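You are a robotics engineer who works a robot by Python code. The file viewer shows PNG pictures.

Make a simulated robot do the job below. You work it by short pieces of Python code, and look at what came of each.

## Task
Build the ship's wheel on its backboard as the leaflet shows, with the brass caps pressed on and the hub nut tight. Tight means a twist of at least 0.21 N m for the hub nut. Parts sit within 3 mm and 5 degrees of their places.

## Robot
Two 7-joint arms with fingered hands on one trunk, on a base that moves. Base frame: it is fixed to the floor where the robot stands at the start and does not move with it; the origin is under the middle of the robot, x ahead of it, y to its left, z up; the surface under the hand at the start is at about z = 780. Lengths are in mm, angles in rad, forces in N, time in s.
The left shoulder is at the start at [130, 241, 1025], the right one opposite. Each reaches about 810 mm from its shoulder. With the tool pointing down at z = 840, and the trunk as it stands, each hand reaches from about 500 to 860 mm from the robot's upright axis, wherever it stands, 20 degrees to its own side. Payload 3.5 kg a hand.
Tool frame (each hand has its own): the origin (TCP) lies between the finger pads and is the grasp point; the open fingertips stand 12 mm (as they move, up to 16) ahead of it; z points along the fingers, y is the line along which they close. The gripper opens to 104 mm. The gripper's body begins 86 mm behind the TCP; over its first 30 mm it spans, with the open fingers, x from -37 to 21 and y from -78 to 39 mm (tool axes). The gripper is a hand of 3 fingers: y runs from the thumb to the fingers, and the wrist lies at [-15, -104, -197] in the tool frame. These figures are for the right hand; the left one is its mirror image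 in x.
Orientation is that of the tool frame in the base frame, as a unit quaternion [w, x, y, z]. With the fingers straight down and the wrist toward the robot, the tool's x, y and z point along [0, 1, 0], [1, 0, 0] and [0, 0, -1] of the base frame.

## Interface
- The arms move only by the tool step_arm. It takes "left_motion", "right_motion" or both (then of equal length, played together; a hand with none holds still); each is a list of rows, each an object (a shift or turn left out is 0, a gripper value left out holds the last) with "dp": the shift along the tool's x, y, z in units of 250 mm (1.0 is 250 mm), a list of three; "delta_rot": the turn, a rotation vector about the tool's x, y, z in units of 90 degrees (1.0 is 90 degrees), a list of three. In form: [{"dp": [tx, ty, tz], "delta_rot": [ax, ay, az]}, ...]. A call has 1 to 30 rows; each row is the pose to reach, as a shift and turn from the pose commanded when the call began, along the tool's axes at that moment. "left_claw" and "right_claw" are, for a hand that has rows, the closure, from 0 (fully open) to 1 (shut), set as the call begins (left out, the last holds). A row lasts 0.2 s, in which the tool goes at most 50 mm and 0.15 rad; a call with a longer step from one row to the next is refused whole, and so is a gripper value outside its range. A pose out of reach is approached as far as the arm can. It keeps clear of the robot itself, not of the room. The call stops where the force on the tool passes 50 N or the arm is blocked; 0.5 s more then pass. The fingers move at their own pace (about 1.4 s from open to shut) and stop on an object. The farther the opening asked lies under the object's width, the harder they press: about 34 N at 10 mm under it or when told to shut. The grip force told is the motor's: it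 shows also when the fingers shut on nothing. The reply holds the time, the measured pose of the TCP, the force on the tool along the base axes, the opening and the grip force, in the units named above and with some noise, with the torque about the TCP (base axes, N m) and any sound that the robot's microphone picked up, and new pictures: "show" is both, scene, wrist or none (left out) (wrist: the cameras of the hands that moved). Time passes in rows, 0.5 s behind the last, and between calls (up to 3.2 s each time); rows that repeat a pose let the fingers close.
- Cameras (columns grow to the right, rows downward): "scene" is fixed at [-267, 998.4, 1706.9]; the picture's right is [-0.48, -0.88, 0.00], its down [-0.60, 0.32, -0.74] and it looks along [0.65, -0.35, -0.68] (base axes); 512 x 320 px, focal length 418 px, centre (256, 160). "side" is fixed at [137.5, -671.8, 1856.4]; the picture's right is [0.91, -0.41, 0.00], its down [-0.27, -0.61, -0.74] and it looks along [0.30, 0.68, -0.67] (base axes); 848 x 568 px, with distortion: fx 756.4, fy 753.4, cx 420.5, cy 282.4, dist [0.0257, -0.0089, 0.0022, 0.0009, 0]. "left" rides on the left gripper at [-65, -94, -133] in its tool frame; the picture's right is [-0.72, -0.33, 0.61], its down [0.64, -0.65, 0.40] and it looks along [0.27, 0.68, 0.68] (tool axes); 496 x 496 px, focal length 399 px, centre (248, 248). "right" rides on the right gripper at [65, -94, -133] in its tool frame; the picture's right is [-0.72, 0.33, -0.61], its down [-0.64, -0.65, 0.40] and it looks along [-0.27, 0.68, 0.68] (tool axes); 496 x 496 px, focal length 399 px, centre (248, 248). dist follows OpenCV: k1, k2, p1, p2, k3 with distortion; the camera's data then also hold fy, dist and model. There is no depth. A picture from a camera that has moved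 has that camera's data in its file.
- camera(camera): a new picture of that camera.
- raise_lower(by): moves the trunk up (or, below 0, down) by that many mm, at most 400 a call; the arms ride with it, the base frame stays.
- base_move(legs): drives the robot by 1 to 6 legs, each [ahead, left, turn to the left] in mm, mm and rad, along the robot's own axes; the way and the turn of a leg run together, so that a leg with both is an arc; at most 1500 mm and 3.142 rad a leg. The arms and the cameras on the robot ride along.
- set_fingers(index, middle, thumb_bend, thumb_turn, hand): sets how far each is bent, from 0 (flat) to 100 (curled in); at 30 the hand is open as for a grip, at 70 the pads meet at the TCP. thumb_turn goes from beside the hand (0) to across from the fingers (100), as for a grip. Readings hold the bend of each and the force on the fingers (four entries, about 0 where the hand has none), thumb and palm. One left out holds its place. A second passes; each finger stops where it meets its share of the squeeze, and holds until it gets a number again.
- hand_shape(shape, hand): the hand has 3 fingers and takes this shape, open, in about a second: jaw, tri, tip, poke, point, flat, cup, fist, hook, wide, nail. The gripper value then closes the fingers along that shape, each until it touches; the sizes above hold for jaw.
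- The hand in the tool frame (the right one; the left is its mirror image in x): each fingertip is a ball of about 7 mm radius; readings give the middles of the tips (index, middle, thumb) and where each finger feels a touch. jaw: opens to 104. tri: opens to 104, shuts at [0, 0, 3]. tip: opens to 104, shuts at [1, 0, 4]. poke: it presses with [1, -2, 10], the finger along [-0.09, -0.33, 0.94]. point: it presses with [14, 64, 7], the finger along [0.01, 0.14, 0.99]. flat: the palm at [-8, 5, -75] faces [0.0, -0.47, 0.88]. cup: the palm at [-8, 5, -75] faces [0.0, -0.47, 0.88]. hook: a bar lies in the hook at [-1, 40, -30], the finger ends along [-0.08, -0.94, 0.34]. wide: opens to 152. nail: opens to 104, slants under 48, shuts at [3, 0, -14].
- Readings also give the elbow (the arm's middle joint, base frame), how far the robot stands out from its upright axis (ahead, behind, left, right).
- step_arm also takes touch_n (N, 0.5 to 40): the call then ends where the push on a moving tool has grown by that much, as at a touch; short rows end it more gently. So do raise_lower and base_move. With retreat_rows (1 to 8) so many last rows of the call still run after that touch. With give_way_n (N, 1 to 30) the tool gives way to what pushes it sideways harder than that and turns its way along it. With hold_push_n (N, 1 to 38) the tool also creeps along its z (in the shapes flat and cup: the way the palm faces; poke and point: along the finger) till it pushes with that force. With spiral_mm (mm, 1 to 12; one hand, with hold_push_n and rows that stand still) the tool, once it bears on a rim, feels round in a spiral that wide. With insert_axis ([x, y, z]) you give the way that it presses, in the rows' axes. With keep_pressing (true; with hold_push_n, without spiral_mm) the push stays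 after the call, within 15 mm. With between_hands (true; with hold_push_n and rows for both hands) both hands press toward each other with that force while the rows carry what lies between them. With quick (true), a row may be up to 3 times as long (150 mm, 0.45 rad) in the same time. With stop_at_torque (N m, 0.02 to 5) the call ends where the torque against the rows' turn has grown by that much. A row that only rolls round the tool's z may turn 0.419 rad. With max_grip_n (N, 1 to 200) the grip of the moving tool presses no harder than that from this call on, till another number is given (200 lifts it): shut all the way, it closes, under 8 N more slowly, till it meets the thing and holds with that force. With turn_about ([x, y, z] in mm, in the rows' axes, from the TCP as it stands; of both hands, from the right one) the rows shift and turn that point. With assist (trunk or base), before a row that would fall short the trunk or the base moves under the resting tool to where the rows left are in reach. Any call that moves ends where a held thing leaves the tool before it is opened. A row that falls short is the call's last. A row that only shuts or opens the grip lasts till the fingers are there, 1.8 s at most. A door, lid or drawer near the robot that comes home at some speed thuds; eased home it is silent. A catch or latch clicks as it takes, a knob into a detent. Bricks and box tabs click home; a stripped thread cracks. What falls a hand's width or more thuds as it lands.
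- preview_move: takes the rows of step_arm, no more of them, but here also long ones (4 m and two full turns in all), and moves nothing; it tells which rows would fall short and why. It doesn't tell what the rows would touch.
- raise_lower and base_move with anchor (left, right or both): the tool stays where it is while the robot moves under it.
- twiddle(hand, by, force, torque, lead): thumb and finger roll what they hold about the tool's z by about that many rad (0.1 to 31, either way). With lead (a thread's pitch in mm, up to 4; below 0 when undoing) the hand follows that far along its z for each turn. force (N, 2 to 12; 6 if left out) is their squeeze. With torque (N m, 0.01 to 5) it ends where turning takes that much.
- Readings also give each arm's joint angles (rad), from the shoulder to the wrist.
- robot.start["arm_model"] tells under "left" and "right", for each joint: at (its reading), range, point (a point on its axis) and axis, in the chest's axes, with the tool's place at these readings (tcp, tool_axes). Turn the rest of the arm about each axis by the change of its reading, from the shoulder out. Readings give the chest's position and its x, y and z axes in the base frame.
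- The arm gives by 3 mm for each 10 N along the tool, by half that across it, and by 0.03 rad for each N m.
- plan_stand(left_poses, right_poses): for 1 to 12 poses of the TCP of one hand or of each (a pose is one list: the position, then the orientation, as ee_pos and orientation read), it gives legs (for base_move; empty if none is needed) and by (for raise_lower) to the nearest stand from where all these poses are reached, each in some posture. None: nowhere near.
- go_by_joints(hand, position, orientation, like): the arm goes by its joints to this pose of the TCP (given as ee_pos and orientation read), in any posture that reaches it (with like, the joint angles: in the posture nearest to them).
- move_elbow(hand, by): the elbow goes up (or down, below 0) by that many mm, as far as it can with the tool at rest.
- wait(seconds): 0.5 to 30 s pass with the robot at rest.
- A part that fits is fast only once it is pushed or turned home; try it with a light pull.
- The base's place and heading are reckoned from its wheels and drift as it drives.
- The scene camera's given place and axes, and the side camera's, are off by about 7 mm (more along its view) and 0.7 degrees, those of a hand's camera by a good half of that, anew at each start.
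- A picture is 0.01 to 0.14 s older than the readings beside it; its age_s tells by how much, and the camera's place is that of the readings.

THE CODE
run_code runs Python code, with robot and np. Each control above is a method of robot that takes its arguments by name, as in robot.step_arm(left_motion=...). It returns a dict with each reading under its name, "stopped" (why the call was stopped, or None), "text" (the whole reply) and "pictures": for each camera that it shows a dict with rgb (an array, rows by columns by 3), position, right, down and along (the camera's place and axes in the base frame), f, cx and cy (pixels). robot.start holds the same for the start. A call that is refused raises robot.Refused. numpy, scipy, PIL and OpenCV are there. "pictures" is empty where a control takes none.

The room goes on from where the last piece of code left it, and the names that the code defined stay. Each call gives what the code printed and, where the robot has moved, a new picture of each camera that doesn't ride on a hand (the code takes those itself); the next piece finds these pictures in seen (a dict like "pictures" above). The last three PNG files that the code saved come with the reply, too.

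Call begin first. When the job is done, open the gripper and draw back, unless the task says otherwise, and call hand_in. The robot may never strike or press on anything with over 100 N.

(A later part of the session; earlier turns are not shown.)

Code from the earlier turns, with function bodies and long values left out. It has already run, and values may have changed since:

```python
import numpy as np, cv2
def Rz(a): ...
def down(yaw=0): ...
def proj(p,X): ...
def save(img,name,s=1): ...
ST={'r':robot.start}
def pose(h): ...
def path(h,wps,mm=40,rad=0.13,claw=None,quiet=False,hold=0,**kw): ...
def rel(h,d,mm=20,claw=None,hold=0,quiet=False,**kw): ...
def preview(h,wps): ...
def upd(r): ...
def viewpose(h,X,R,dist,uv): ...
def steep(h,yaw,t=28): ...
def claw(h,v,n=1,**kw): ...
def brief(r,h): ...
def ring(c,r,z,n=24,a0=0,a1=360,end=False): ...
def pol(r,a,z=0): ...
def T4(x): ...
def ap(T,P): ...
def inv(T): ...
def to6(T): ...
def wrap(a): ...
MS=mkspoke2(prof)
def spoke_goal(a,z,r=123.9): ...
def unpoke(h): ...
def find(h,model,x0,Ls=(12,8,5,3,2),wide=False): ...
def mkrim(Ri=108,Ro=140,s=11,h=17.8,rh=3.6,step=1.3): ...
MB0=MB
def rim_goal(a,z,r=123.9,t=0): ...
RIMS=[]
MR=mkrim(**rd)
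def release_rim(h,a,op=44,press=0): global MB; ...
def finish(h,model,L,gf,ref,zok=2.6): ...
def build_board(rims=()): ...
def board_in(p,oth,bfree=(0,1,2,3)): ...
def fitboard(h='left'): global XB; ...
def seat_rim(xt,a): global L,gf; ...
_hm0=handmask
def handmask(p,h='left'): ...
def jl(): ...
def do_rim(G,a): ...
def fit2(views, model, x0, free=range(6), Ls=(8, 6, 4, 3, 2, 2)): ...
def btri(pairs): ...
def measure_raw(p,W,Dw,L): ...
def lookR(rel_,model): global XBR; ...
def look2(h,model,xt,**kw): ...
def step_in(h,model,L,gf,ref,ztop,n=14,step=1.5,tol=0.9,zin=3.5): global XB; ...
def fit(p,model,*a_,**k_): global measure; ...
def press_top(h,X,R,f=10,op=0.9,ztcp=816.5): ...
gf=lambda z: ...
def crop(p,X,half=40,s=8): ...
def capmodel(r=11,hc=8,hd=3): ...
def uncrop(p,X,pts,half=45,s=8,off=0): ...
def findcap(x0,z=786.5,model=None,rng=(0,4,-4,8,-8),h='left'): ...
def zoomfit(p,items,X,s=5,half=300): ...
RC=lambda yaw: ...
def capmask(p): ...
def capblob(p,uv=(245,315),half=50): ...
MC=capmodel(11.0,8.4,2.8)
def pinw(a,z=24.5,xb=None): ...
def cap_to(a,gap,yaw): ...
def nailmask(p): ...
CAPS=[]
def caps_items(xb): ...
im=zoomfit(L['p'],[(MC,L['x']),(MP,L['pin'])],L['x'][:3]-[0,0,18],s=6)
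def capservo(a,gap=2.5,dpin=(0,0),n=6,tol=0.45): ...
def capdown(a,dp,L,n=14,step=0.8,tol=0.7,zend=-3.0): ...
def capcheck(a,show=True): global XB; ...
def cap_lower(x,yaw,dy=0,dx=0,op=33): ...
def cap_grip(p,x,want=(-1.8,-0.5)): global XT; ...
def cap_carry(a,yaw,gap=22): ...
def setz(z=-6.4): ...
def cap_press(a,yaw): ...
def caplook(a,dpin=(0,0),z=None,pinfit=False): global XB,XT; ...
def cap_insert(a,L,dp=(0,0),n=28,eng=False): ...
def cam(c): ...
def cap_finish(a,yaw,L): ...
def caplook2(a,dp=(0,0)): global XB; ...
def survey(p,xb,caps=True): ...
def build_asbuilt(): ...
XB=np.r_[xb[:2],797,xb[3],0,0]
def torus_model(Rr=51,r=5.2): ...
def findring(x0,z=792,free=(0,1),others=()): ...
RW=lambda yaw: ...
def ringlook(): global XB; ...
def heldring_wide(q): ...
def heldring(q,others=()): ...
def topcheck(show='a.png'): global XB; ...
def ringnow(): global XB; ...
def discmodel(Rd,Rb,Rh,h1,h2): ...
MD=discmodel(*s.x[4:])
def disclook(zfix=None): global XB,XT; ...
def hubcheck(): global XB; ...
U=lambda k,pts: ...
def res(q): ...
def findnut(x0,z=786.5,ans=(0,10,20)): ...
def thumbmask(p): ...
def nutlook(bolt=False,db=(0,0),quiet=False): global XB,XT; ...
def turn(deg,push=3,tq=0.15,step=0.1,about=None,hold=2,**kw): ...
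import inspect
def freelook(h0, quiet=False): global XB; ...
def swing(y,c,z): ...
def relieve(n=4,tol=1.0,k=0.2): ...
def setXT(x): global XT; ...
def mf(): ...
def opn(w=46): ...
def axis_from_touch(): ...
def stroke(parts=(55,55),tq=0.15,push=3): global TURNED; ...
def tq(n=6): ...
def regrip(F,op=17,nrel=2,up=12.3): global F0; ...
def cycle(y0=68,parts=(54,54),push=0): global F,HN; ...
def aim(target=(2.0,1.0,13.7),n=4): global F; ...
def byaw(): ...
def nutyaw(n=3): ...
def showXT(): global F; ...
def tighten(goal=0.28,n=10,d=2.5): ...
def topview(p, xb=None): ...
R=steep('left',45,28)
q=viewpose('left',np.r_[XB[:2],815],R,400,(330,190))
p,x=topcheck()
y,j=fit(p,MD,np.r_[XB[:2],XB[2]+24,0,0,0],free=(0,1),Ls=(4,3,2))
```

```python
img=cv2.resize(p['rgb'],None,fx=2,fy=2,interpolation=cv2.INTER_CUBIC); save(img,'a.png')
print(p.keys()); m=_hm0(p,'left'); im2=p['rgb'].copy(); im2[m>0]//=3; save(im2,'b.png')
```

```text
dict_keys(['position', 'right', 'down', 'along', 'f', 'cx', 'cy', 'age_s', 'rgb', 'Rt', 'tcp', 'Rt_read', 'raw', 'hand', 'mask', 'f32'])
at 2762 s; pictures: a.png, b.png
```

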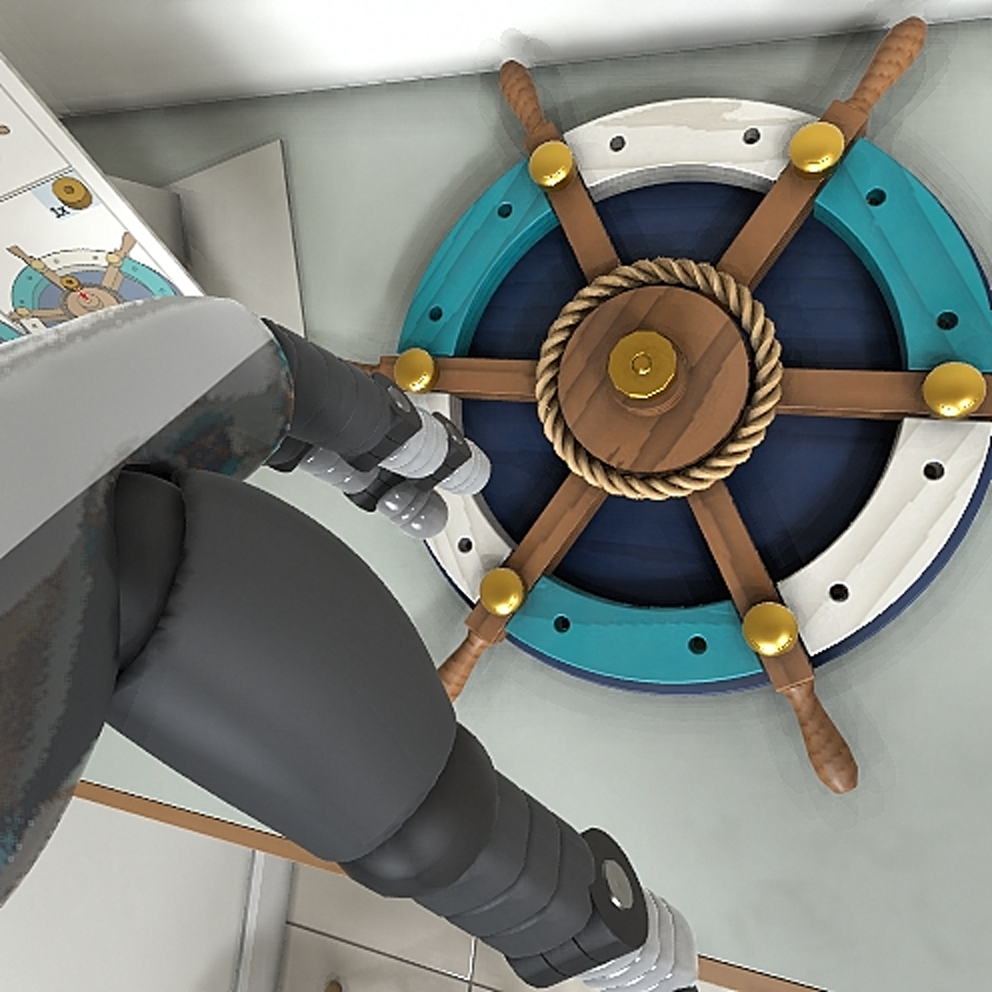

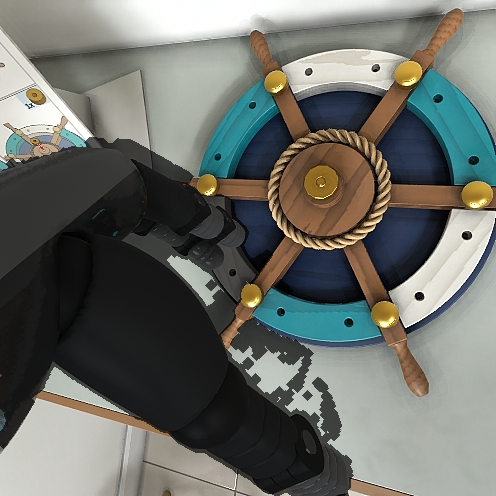

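```python
def survey2(p,xb):
    Tb=T4(xb)
    for a_ in RIMS:
        try:
            x0=to6(Tb@T4(rim_goal(a_,0))); oth=[(MS,Tb@T4(spoke_goal(30+60*k,0,123.7))) for k in range(6)]+caps_items(xb)
            x,i=fit(p,MR,x0,free=(0,1,3),others=oth,Ls=(4,3,2,2)); d=to6(inv(Tb@T4(rim_goal(a_,0)))@T4(x)); print('rim',a_,d[[0,1,3]].round(1),i)
        except Exception as e: print('rim',a_,'hidden')
    for k in range(6):
        try:
            g=spoke_goal(30+60*k,0,123.7); x0=to6(Tb@T4(g)); oth=[(MR,Tb@T4(rim_goal(a_,0))) for a_ in RIMS]+caps_items(xb)+[(MB0,Tb)]
            x,i=fit(p,MS,x0,free=(0,1,3),others=oth,Ls=(4,3,2,2)); d=to6(inv(Tb@T4(g))@T4(x)); print('spoke',30+60*k,d[[0,1,3]].round(1),i)
        except Exception as e: print('spoke',k,'hidden')
    for a_ in CAPS:
        try:
            x0=np.r_[ap(Tb,pol(123.9,a_,17.8)),0,0,0]; x,i=fit(p,MC,x0,free=(0,1),Ls=(4,3,2,2)); print('cap',a_,(Rz(-a_-xb[3])@(x[:3]-x0[:3]))[:2].round(1),i)
        except Exception as e: print('cap',a_,'hidden')
survey2(p,XB)
y,j=fit(p,MD,np.r_[XB[:2],XB[2]+24,0,0,0],free=(0,1),Ls=(4,3,2)); print('disc',y[:2]-XB[:2],j)
R=steep('left',45,28); q2=viewpose('left',np.r_[XB[:2],815],R,420,(380,130)); print(q2, preview('left',[(q2,R)])['text'][:60])
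```

```text
rim 60 [ 0.3  0.1 -0.4] {'n': 281, 'good': 0.99, 'rms': 0.29}
rim -60 [ 0.5 -0.8  0. ] {'n': 271, 'good': 0.96, 'rms': 0.41}
rim 180 [-0.2  0.1  0.1] {'n': 288, 'good': 0.85, 'rms': 0.41}
rim 120 hidden
rim -120 [ 0.9 -0.1 -0.2] {'n': 323, 'good': 0.93, 'rms': 0.44}
rim 0 [ 0.1 -0.4 -0.6] {'n': 303, 'good': 1.0, 'rms': 0.3}
spoke 30 [ 0.1 -0.4  0.3] {'n': 318, 'good': 0.59, 'rms': 0.32}
spoke 90 [ 1.9  0.1 -0.1] {'n': 182, 'good': 0.73, 'rms': 0.5}
spoke 150 [0.8 0.9 0.2] {'n': 192, 'good': 0.72, 'rms': 0.5}
spoke 210 [ 0.3 -0.  -0.2] {'n': 333, 'good': 0.72, 'rms': 0.4}
spoke 270 [ 5.2 -0.2 -0.2] {'n': 180, 'good': 0.84, 'rms': 0.51}
spoke 330 [-0.1 -0.   0.1] {'n': 304, 'good': 0.88, 'rms': 0.43}
cap 330 [-0.4 -0. ] {'n': 110, 'good': 0.89, 'rms': 0.47}
cap 30 [-0.3  0.6] {'n': 112, 'good': 0.96, 'rms': 0.5}
cap 90 [-0.5 -0.2] {'n': 89, 'good': 0.93, 'rms': 0.42}
cap 270 [-0.7  0.5] {'n': 100, 'good': 0.71, 'rms': 0.51}
cap 150 [-0.7  0.3] {'n': 97, 'good': 0.9, 'rms': 0.4}
cap 210 [-0.9  0.3] {'n': 102, 'good': 0.97, 'rms': 0.4}
disc [-0.49  0.31] {'n': 518, 'good': 0.82, 'rms': 0.51}
[ 400.47  588.38 1040.6 ] left hand would fall short: row 1 (row 1: joint 1, 6 at its
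at 2764 s; pictures: scene, side
```

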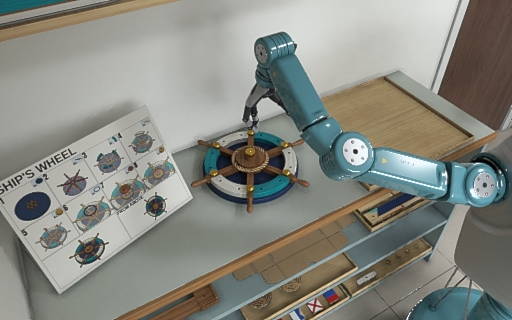

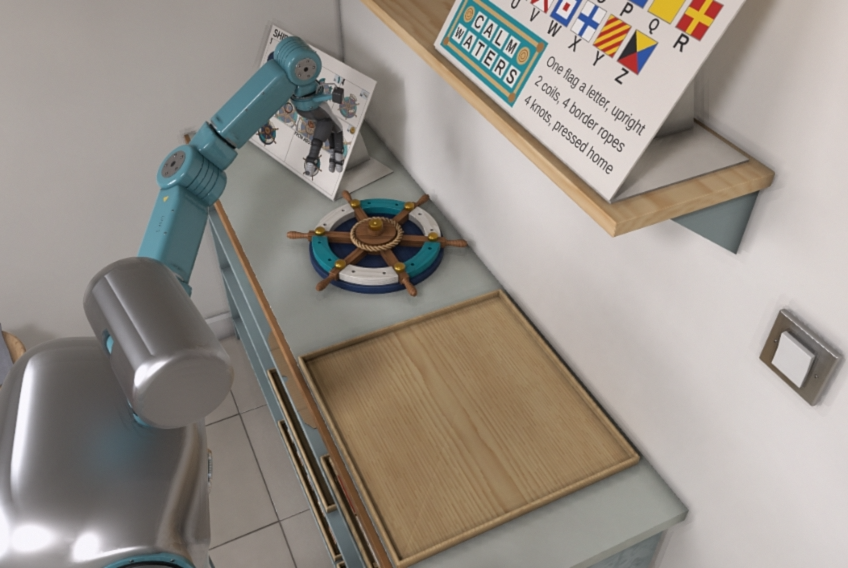

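```python
R=steep('left',45,28); q2=viewpose('left',np.r_[XB[:2],815],R,440,(285,170)); t=preview('left',[(q2,R)])['text']; print(q2,t[:200])
if t.startswith('every'): path('left',[(q2,R)],mm=25,hold=2)
claw('left',0.9,n=8)
upd(robot.wait(seconds=0.7)); p=cam('left'); p['hand']='left'; p['mask']=thumbmask(p)
m=p['mask'].astype(np.uint8); cv2.fillPoly(m,[proj(p,ring(XB[:2],60,XB[2]+24,48)).round().astype(np.int32)],1); p2=dict(p); p2['mask']=m>0
xb,i2=board_in(p2,caps_items(XB)); print(xb,i2); survey2(p,xb)
save(cv2.resize(p['rgb'],None,fx=2,fy=2,interpolation=cv2.INTER_CUBIC),'a.png')
```

```text
[ 439.26  494.48 1056.8 ] left hand would fall short: row 1 (row 1: joint 1, 6 at its end (1 is at the shoulder); short by 28.0 mm and 0.0 rad; another posture of the arm reaches the last pose; with assist the robot looks for 
[574.18 565.51 799.98   1.57   0.     0.  ] {'n': 2406, 'good': 0.93, 'rms': 0.4}
rim 60 [ 0.3  0.2 -0.4] {'n': 281, 'good': 0.99, 'rms': 0.29}
rim -60 [ 0.5 -0.8  0. ] {'n': 271, 'good': 0.93, 'rms': 0.38}
rim 180 [-0.1 -0.7 -0.3] {'n': 272, 'good': 0.86, 'rms': 0.43}
rim 120 hidden
rim -120 [ 0.9 -0.1 -0.3] {'n': 323, 'good': 0.93, 'rms': 0.45}
rim 0 [ 0.1 -0.4 -0.6] {'n': 303, 'good': 1.0, 'rms': 0.3}
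spoke 30 [ 0.2 -0.4  0.3] {'n': 319, 'good': 0.59, 'rms': 0.3}
spoke 90 [ 1.9  0.1 -0.1] {'n': 193, 'good': 0.76, 'rms': 0.54}
spoke 150 [0.9 1.  0.4] {'n': 156, 'good': 0.71, 'rms': 0.46}
spoke 210 [ 0.3 -0.  -0.3] {'n': 330, 'good': 0.73, 'rms': 0.4}
spoke 270 [ 5.  -0.2 -0.2] {'n': 180, 'good': 0.82, 'rms': 0.51}
spoke 330 [-0.1 -0.   0.1] {'n': 305, 'good': 0.86, 'rms': 0.42}
cap 330 [-0.5 -0.1] {'n': 110, 'good': 0.87, 'rms': 0.49}
cap 30 [-0.2  0.6] {'n': 112, 'good': 0.95, 'rms': 0.48}
cap 90 [-0.4 -0.1] {'n': 93, 'good': 0.89, 'rms': 0.38}
cap 270 [-0.6  0.4] {'n': 100, 'good': 0.78, 'rms': 0.58}
cap 150 hidden
cap 210 [-0.9  0.3] {'n': 102, 'good': 0.97, 'rms': 0.41}
at 2770 s; pictures: scene, side, a.png
```

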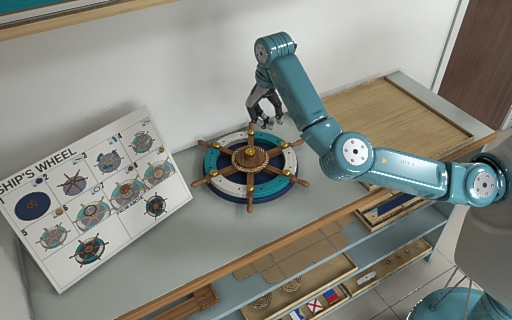

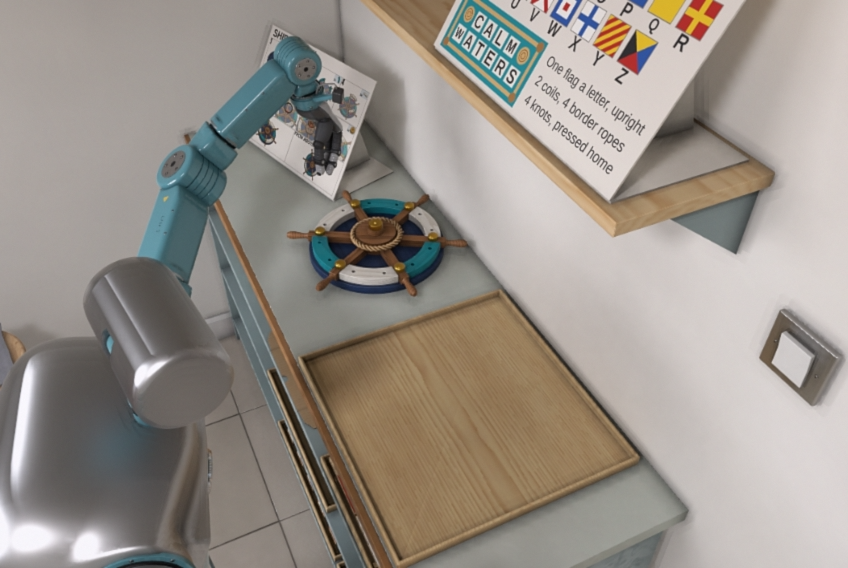

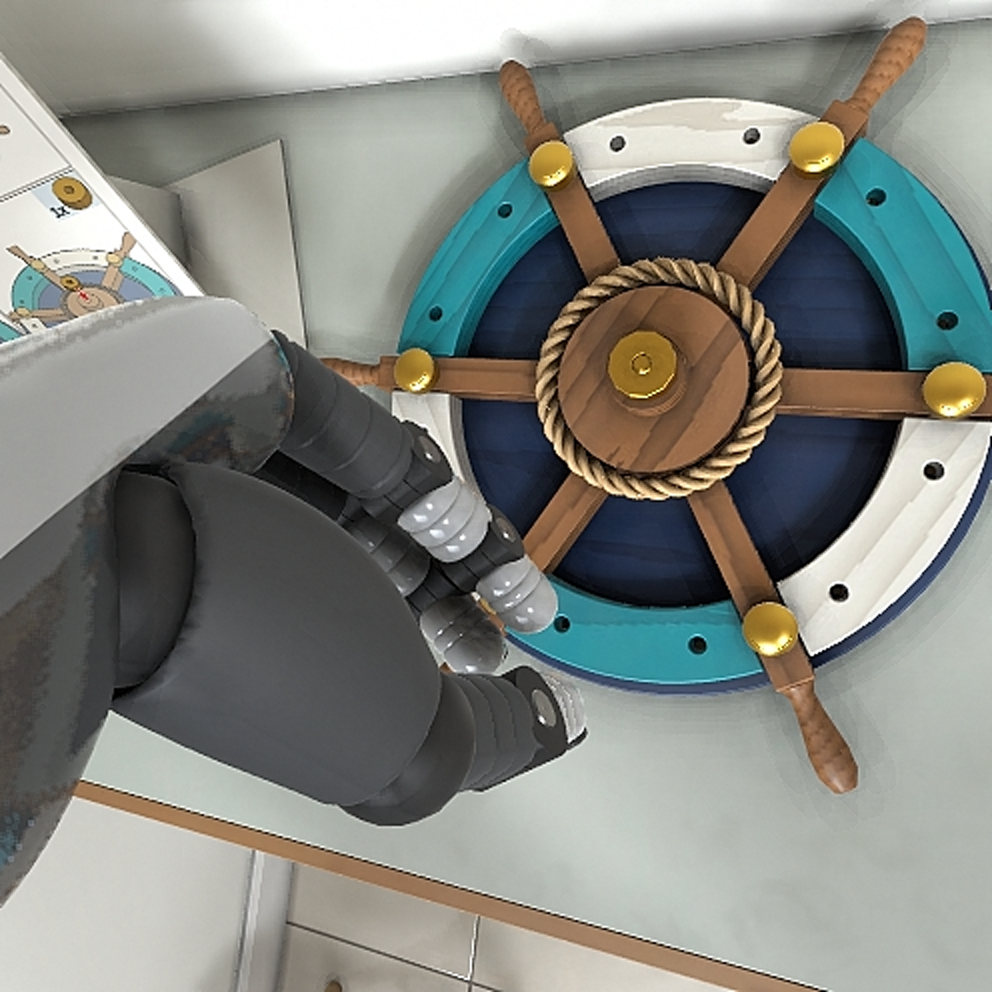

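```python
claw('left',0,n=9); brief(ST['r'],'left')
for yw,t_,d_,uv in [(15,20,420,(330,170)),(0,20,420,(330,170)),(0,28,420,(330,170)),(15,10,420,(330,150)),(-10,15,420,(330,150)),(70,20,420,(330,150)),(45,10,430,(320,130))]:
    R=steep('left',yw,t_); q2=viewpose('left',np.r_[XB[:2],815],R,d_,uv); print(yw,t_,q2,preview('left',[(q2,R)])['text'][:90].replace('\n',' '))
```

```text
[l] t=2774 p=[ 467.1  545.7 1032.3] yaw=44.2 z=[-0.283, -0.377] F=[-0.5, 0.0, 0.2] T=[0.02, -0.01, -0.03] op=103.3 g=0.0 elb_z=1097  
15 20 [ 418.23  601.82 1031.99] every row is in reach left fingertips at the last pose, as now bent (base frame): [[470.0,
0 20 [ 432.94  640.94 1031.99] every row is in reach left fingertips at the last pose, as now bent (base frame): [[485.0,
0 28 [ 464.05  645.61 1047.76] left hand would fall short: row 1 (row 1: the arm is stretched; short by 42.0 mm and 0.332
15 10 [370.76 596.59 996.91] every row is in reach left fingertips at the last pose, as now bent (base frame): [[425.0,
-10 15 [ 419.47  679.21 1011.39] every row is in reach left fingertips at the last pose, as now bent (base frame): [[471.0,
70 20 [ 438.84  450.29 1024.37] left hand would fall short: row 1 (row 1: joint 1, 6 at its end (1 is at the shoulder); sh
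45 10 [362.23 478.52 990.58] left hand would fall short: row 1 (row 1: joint 1, 6 at its end (1 is at the shoulder); sh
at 2774 s; pictures: scene, side
```

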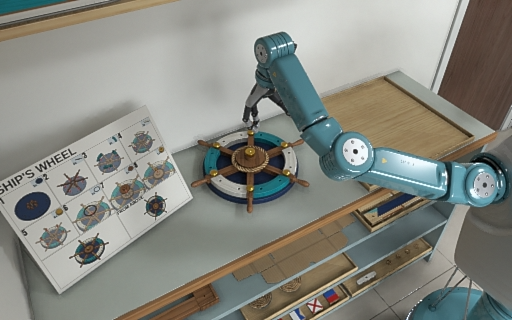

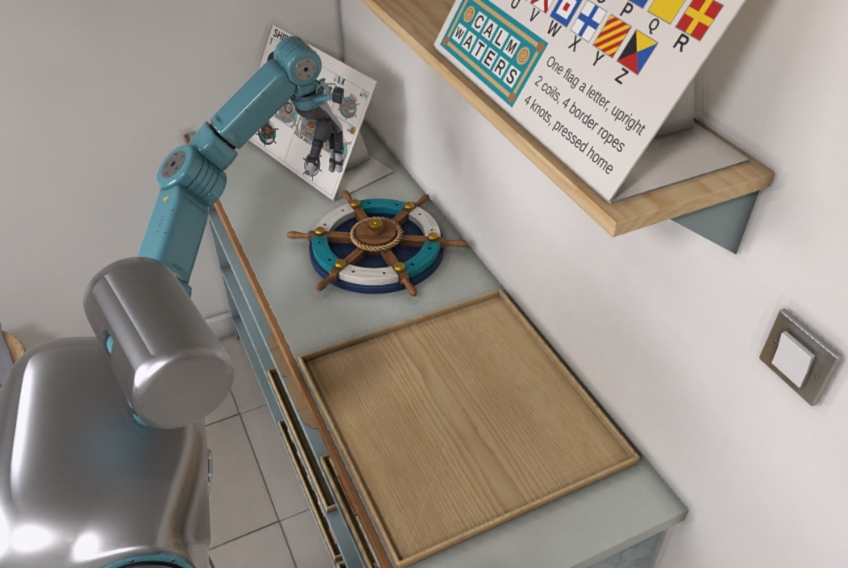

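```python
R=steep('left',15,20); q2=viewpose('left',np.r_[XB[:2],815],R,420,(330,170))
path('left',[(q2,R)],mm=20,rad=0.1,hold=2)
p,x=topcheck(); survey2(p,XB)
save(cv2.resize(p['rgb'],None,fx=2,fy=2,interpolation=cv2.INTER_CUBIC),'a.png')
```

```text
[l] t=2775 p=[ 417.4  603.3 1031. ] yaw=14.1 z=[-0.311, -0.136] F=[-0.6, -0.3, 0.7] T=[0.0, -0.01, 0.0] op=103.3 g=0.0 elb_z=1067  
board [574.02 567.36 798.19   1.61] {'n': 2476, 'good': 0.88, 'rms': 0.39}
ring off [1.23 1.1 ] {'n': 290, 'good': 0.65, 'rms': 0.54}
free [ 1.8   1.21 19.93] [-4.84  0.08] {'n': 290, 'good': 0.77, 'rms': 0.49}
rim 60 [ 0.3 -0.  -0.3] {'n': 259, 'good': 0.99, 'rms': 0.27}
rim -60 [ 0.7 -0.7 -0.1] {'n': 297, 'good': 0.94, 'rms': 0.26}
rim 180 [-0.2 -0.5 -0.2] {'n': 331, 'good': 0.79, 'rms': 0.57}
rim 120 [ 0.1 -5.  -1.3] {'n': 104, 'good': 0.88, 'rms': 0.33}
rim -120 [ 1.   0.1 -0.1] {'n': 241, 'good': 0.91, 'rms': 0.44}
rim 0 [ 0.2 -0.6 -0.8] {'n': 274, 'good': 1.0, 'rms': 0.21}
spoke 30 [-0.   0.1 -0.1] {'n': 275, 'good': 0.81, 'rms': 0.41}
spoke 90 [-2.1  0.1 -0.5] {'n': 211, 'good': 0.69, 'rms': 0.6}
spoke 150 [ 1.4  0.7 -0.3] {'n': 317, 'good': 0.73, 'rms': 0.39}
spoke 210 [ 0.2 -0.6  0.1] {'n': 282, 'good': 0.69, 'rms': 0.41}
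spoke 270 [ 0.3  0.  -0.2] {'n': 213, 'good': 0.76, 'rms': 0.39}
spoke 330 [-0.3 -0.1  0.1] {'n': 261, 'good': 0.78, 'rms': 0.42}
cap 330 [-0.5 -0.1] {'n': 110, 'good': 0.95, 'rms': 0.46}
cap 30 [-0.2  0.6] {'n': 110, 'good': 0.92, 'rms': 0.42}
cap 90 [-0.7 -0.2] {'n': 30, 'good': 0.9, 'rms': 0.3}
cap 270 [-0.7 -0.1] {'n': 110, 'good': 0.74, 'rms': 0.55}
cap 150 [-0.4  0.4] {'n': 110, 'good': 0.8, 'rms': 0.43}
cap 210 [-0.6  0.3] {'n': 110, 'good': 0.85, 'rms': 0.56}
at 2776 s; pictures: scene, side, a.png
```

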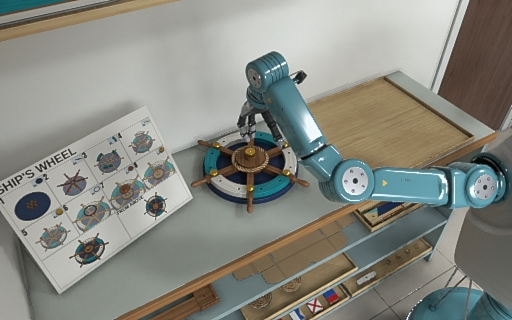

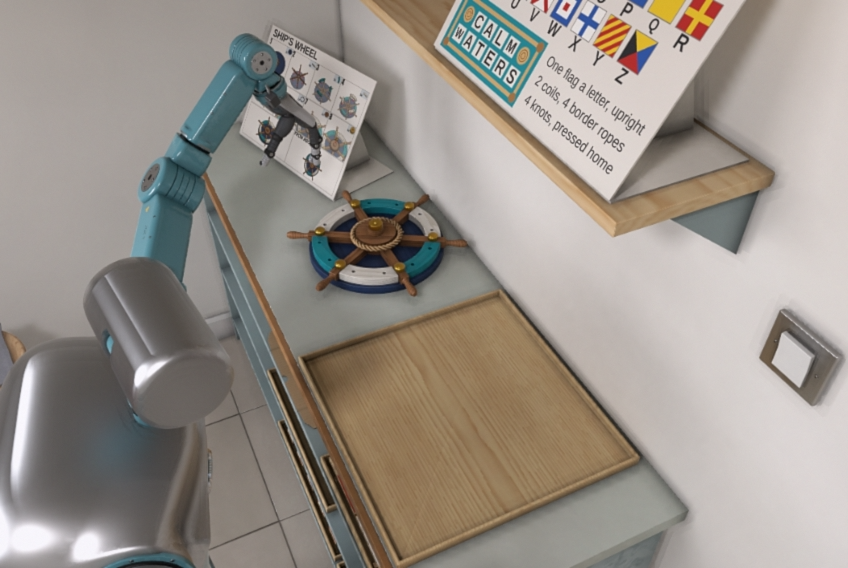

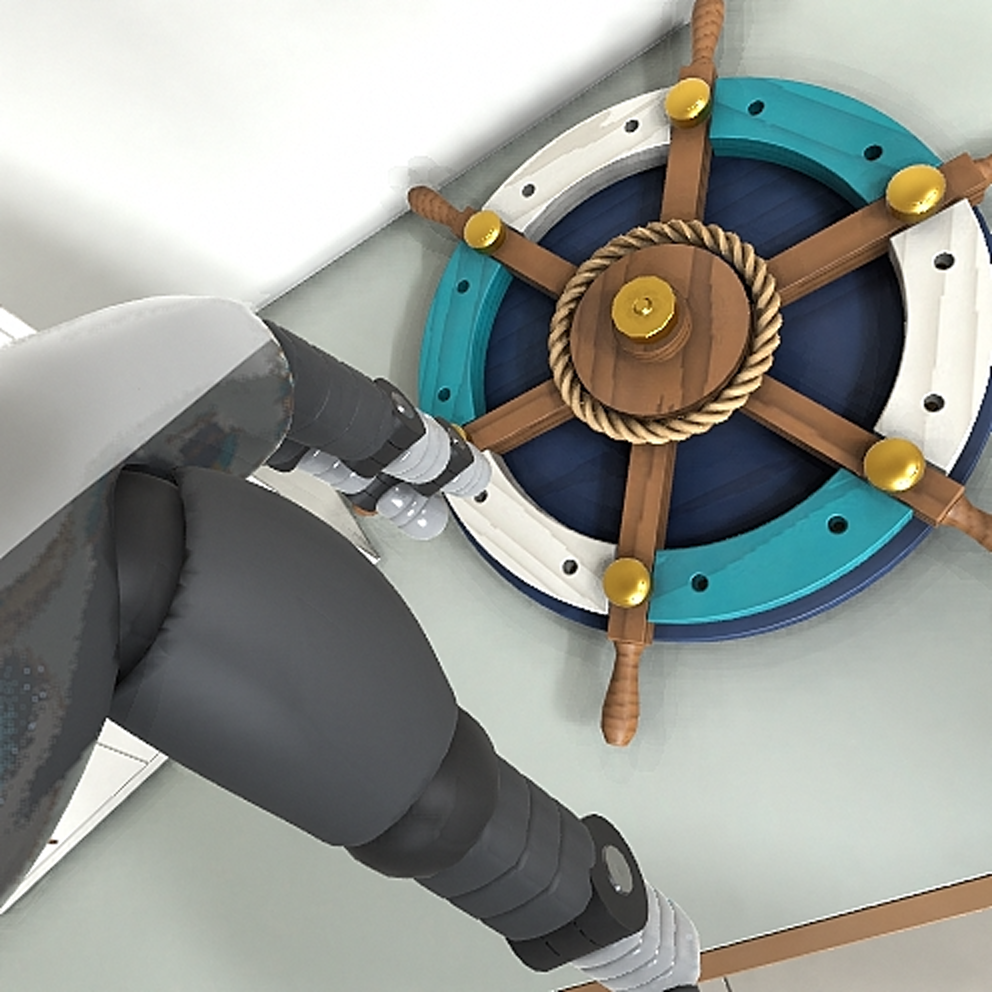

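```python
m=np.zeros((496,496),np.uint8); cv2.fillPoly(m,[(np.array([[0,330],[260,300],[400,378],[460,425],[497,465],[490,495],[455,505],[440,545],[380,545],[470,710],[700,930],[700,992],[0,992]])/2).astype(np.int32)],1)
p3=dict(p); p3['mask']=m>0; Tb=T4(XB); a_=120
x0=to6(Tb@T4(rim_goal(a_,0))); oth=[(MS,Tb@T4(spoke_goal(30+60*k,0,123.7))) for k in range(6)]+caps_items(XB)
x,i=fit(p3,MR,x0,free=(0,1,3),others=oth,Ls=(4,3,2,2)); print(to6(inv(Tb@T4(rim_goal(a_,0)))@T4(x))[[0,1,3]].round(1),i)
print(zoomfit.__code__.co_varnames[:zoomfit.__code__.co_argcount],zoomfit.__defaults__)
im=zoomfit(p3,[(MR,T4(x0))],x0[:3],6,70); save(im,'a.png')
```

```text
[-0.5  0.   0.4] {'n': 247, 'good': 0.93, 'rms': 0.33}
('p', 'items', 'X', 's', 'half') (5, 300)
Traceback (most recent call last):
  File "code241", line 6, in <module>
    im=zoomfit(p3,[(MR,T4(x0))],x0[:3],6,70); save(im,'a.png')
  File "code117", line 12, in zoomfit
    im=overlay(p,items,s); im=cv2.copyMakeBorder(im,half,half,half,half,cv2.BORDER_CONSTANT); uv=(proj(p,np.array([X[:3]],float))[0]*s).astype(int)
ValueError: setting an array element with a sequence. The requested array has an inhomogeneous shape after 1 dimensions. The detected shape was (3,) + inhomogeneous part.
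at 2776 s; pictures: none, as the robot has not moved
```

```python
p0,R=pose('left'); q=np.array([330,520,1010.]); Rn=down(25)
t=preview('left',[(q,Rn)])['text']; print(t[:150])
if t.startswith('every'): path('left',[(q,Rn)],mm=20,rad=0.1,hold=2)
a=cam('side')['rgb']; b=robot.start['pictures']['side']['rgb']; save(np.vstack([b,a]),'a.png')
a=cam('scene')['rgb']; b=robot.start['pictures']['scene']['rgb']; save(cv2.resize(np.vstack([b,a]),None,fx=1.7,fy=1.7,interpolation=cv2.INTER_CUBIC),'b.png')
r=ST['r']; print(r['left_opening'],r['right_opening'],r['left_ee_pos'],r['right_ee_pos'])
```

```text
left hand would fall short: row 1 (row 1: joint 1, 6 at its end (1 is at the shoulder); short by 106.0 mm and 0.332 rad; another posture of the arm re
103.3 103.6 [417.4, 603.2, 1031.0] [240.5, -469.1, 1050.8]
at 2776 s; pictures: scene, side, a.png, b.png
```

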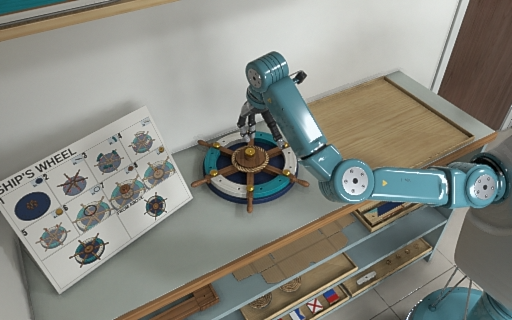

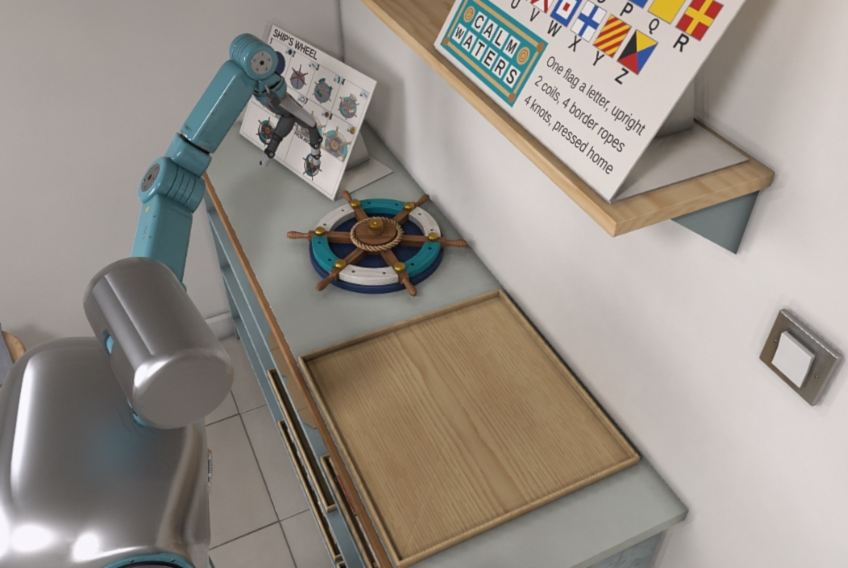

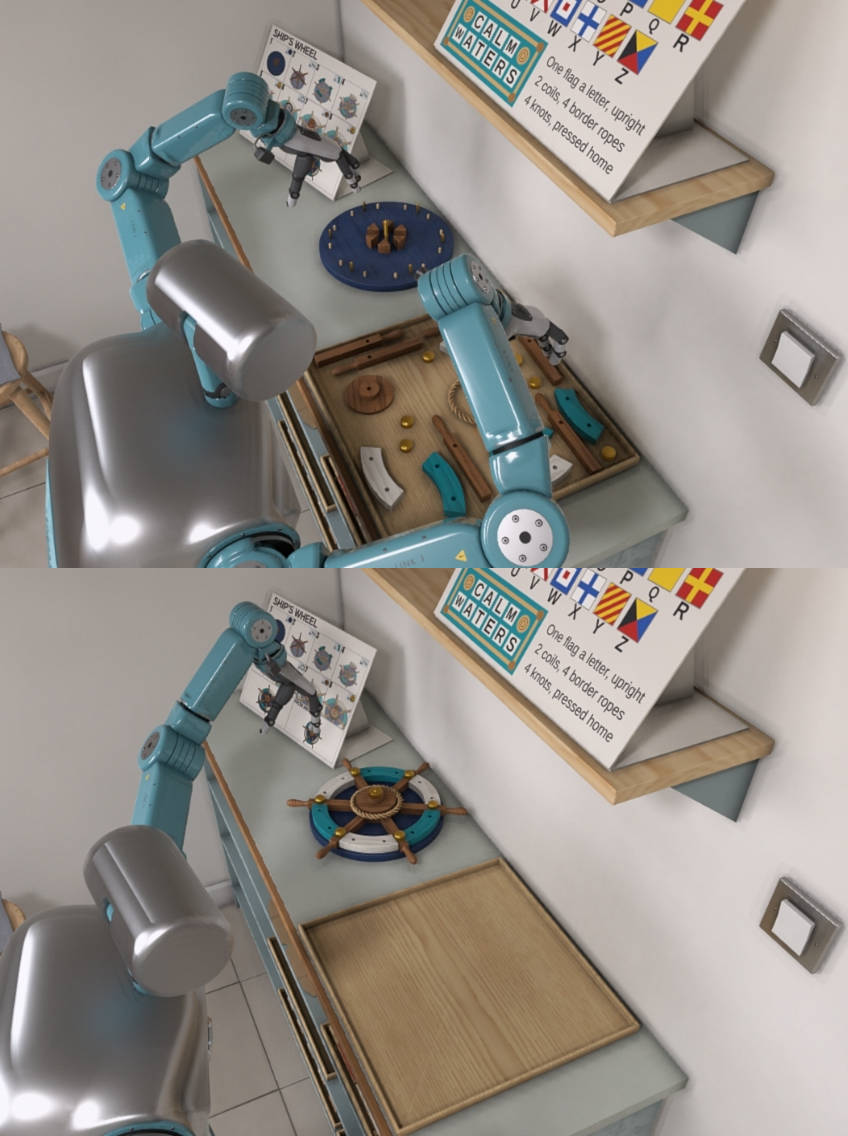

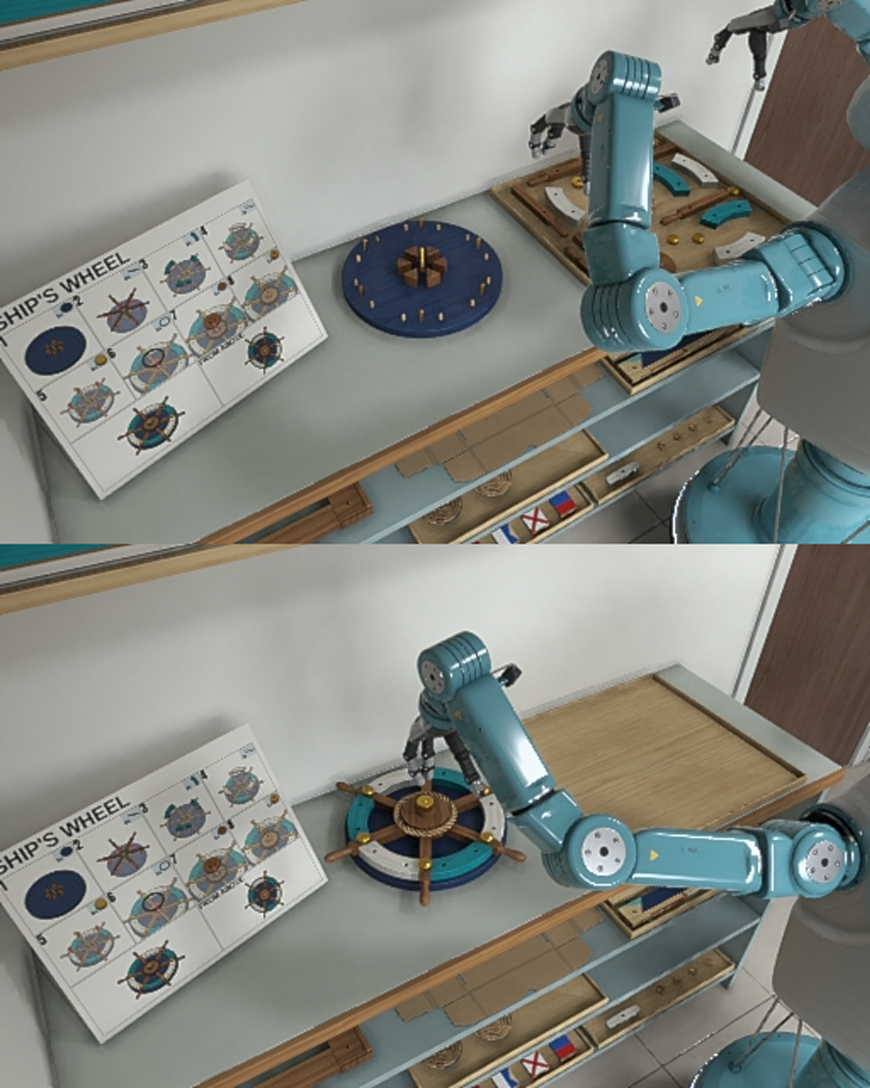

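Request:
hand_in()

```text
Handed in.
```

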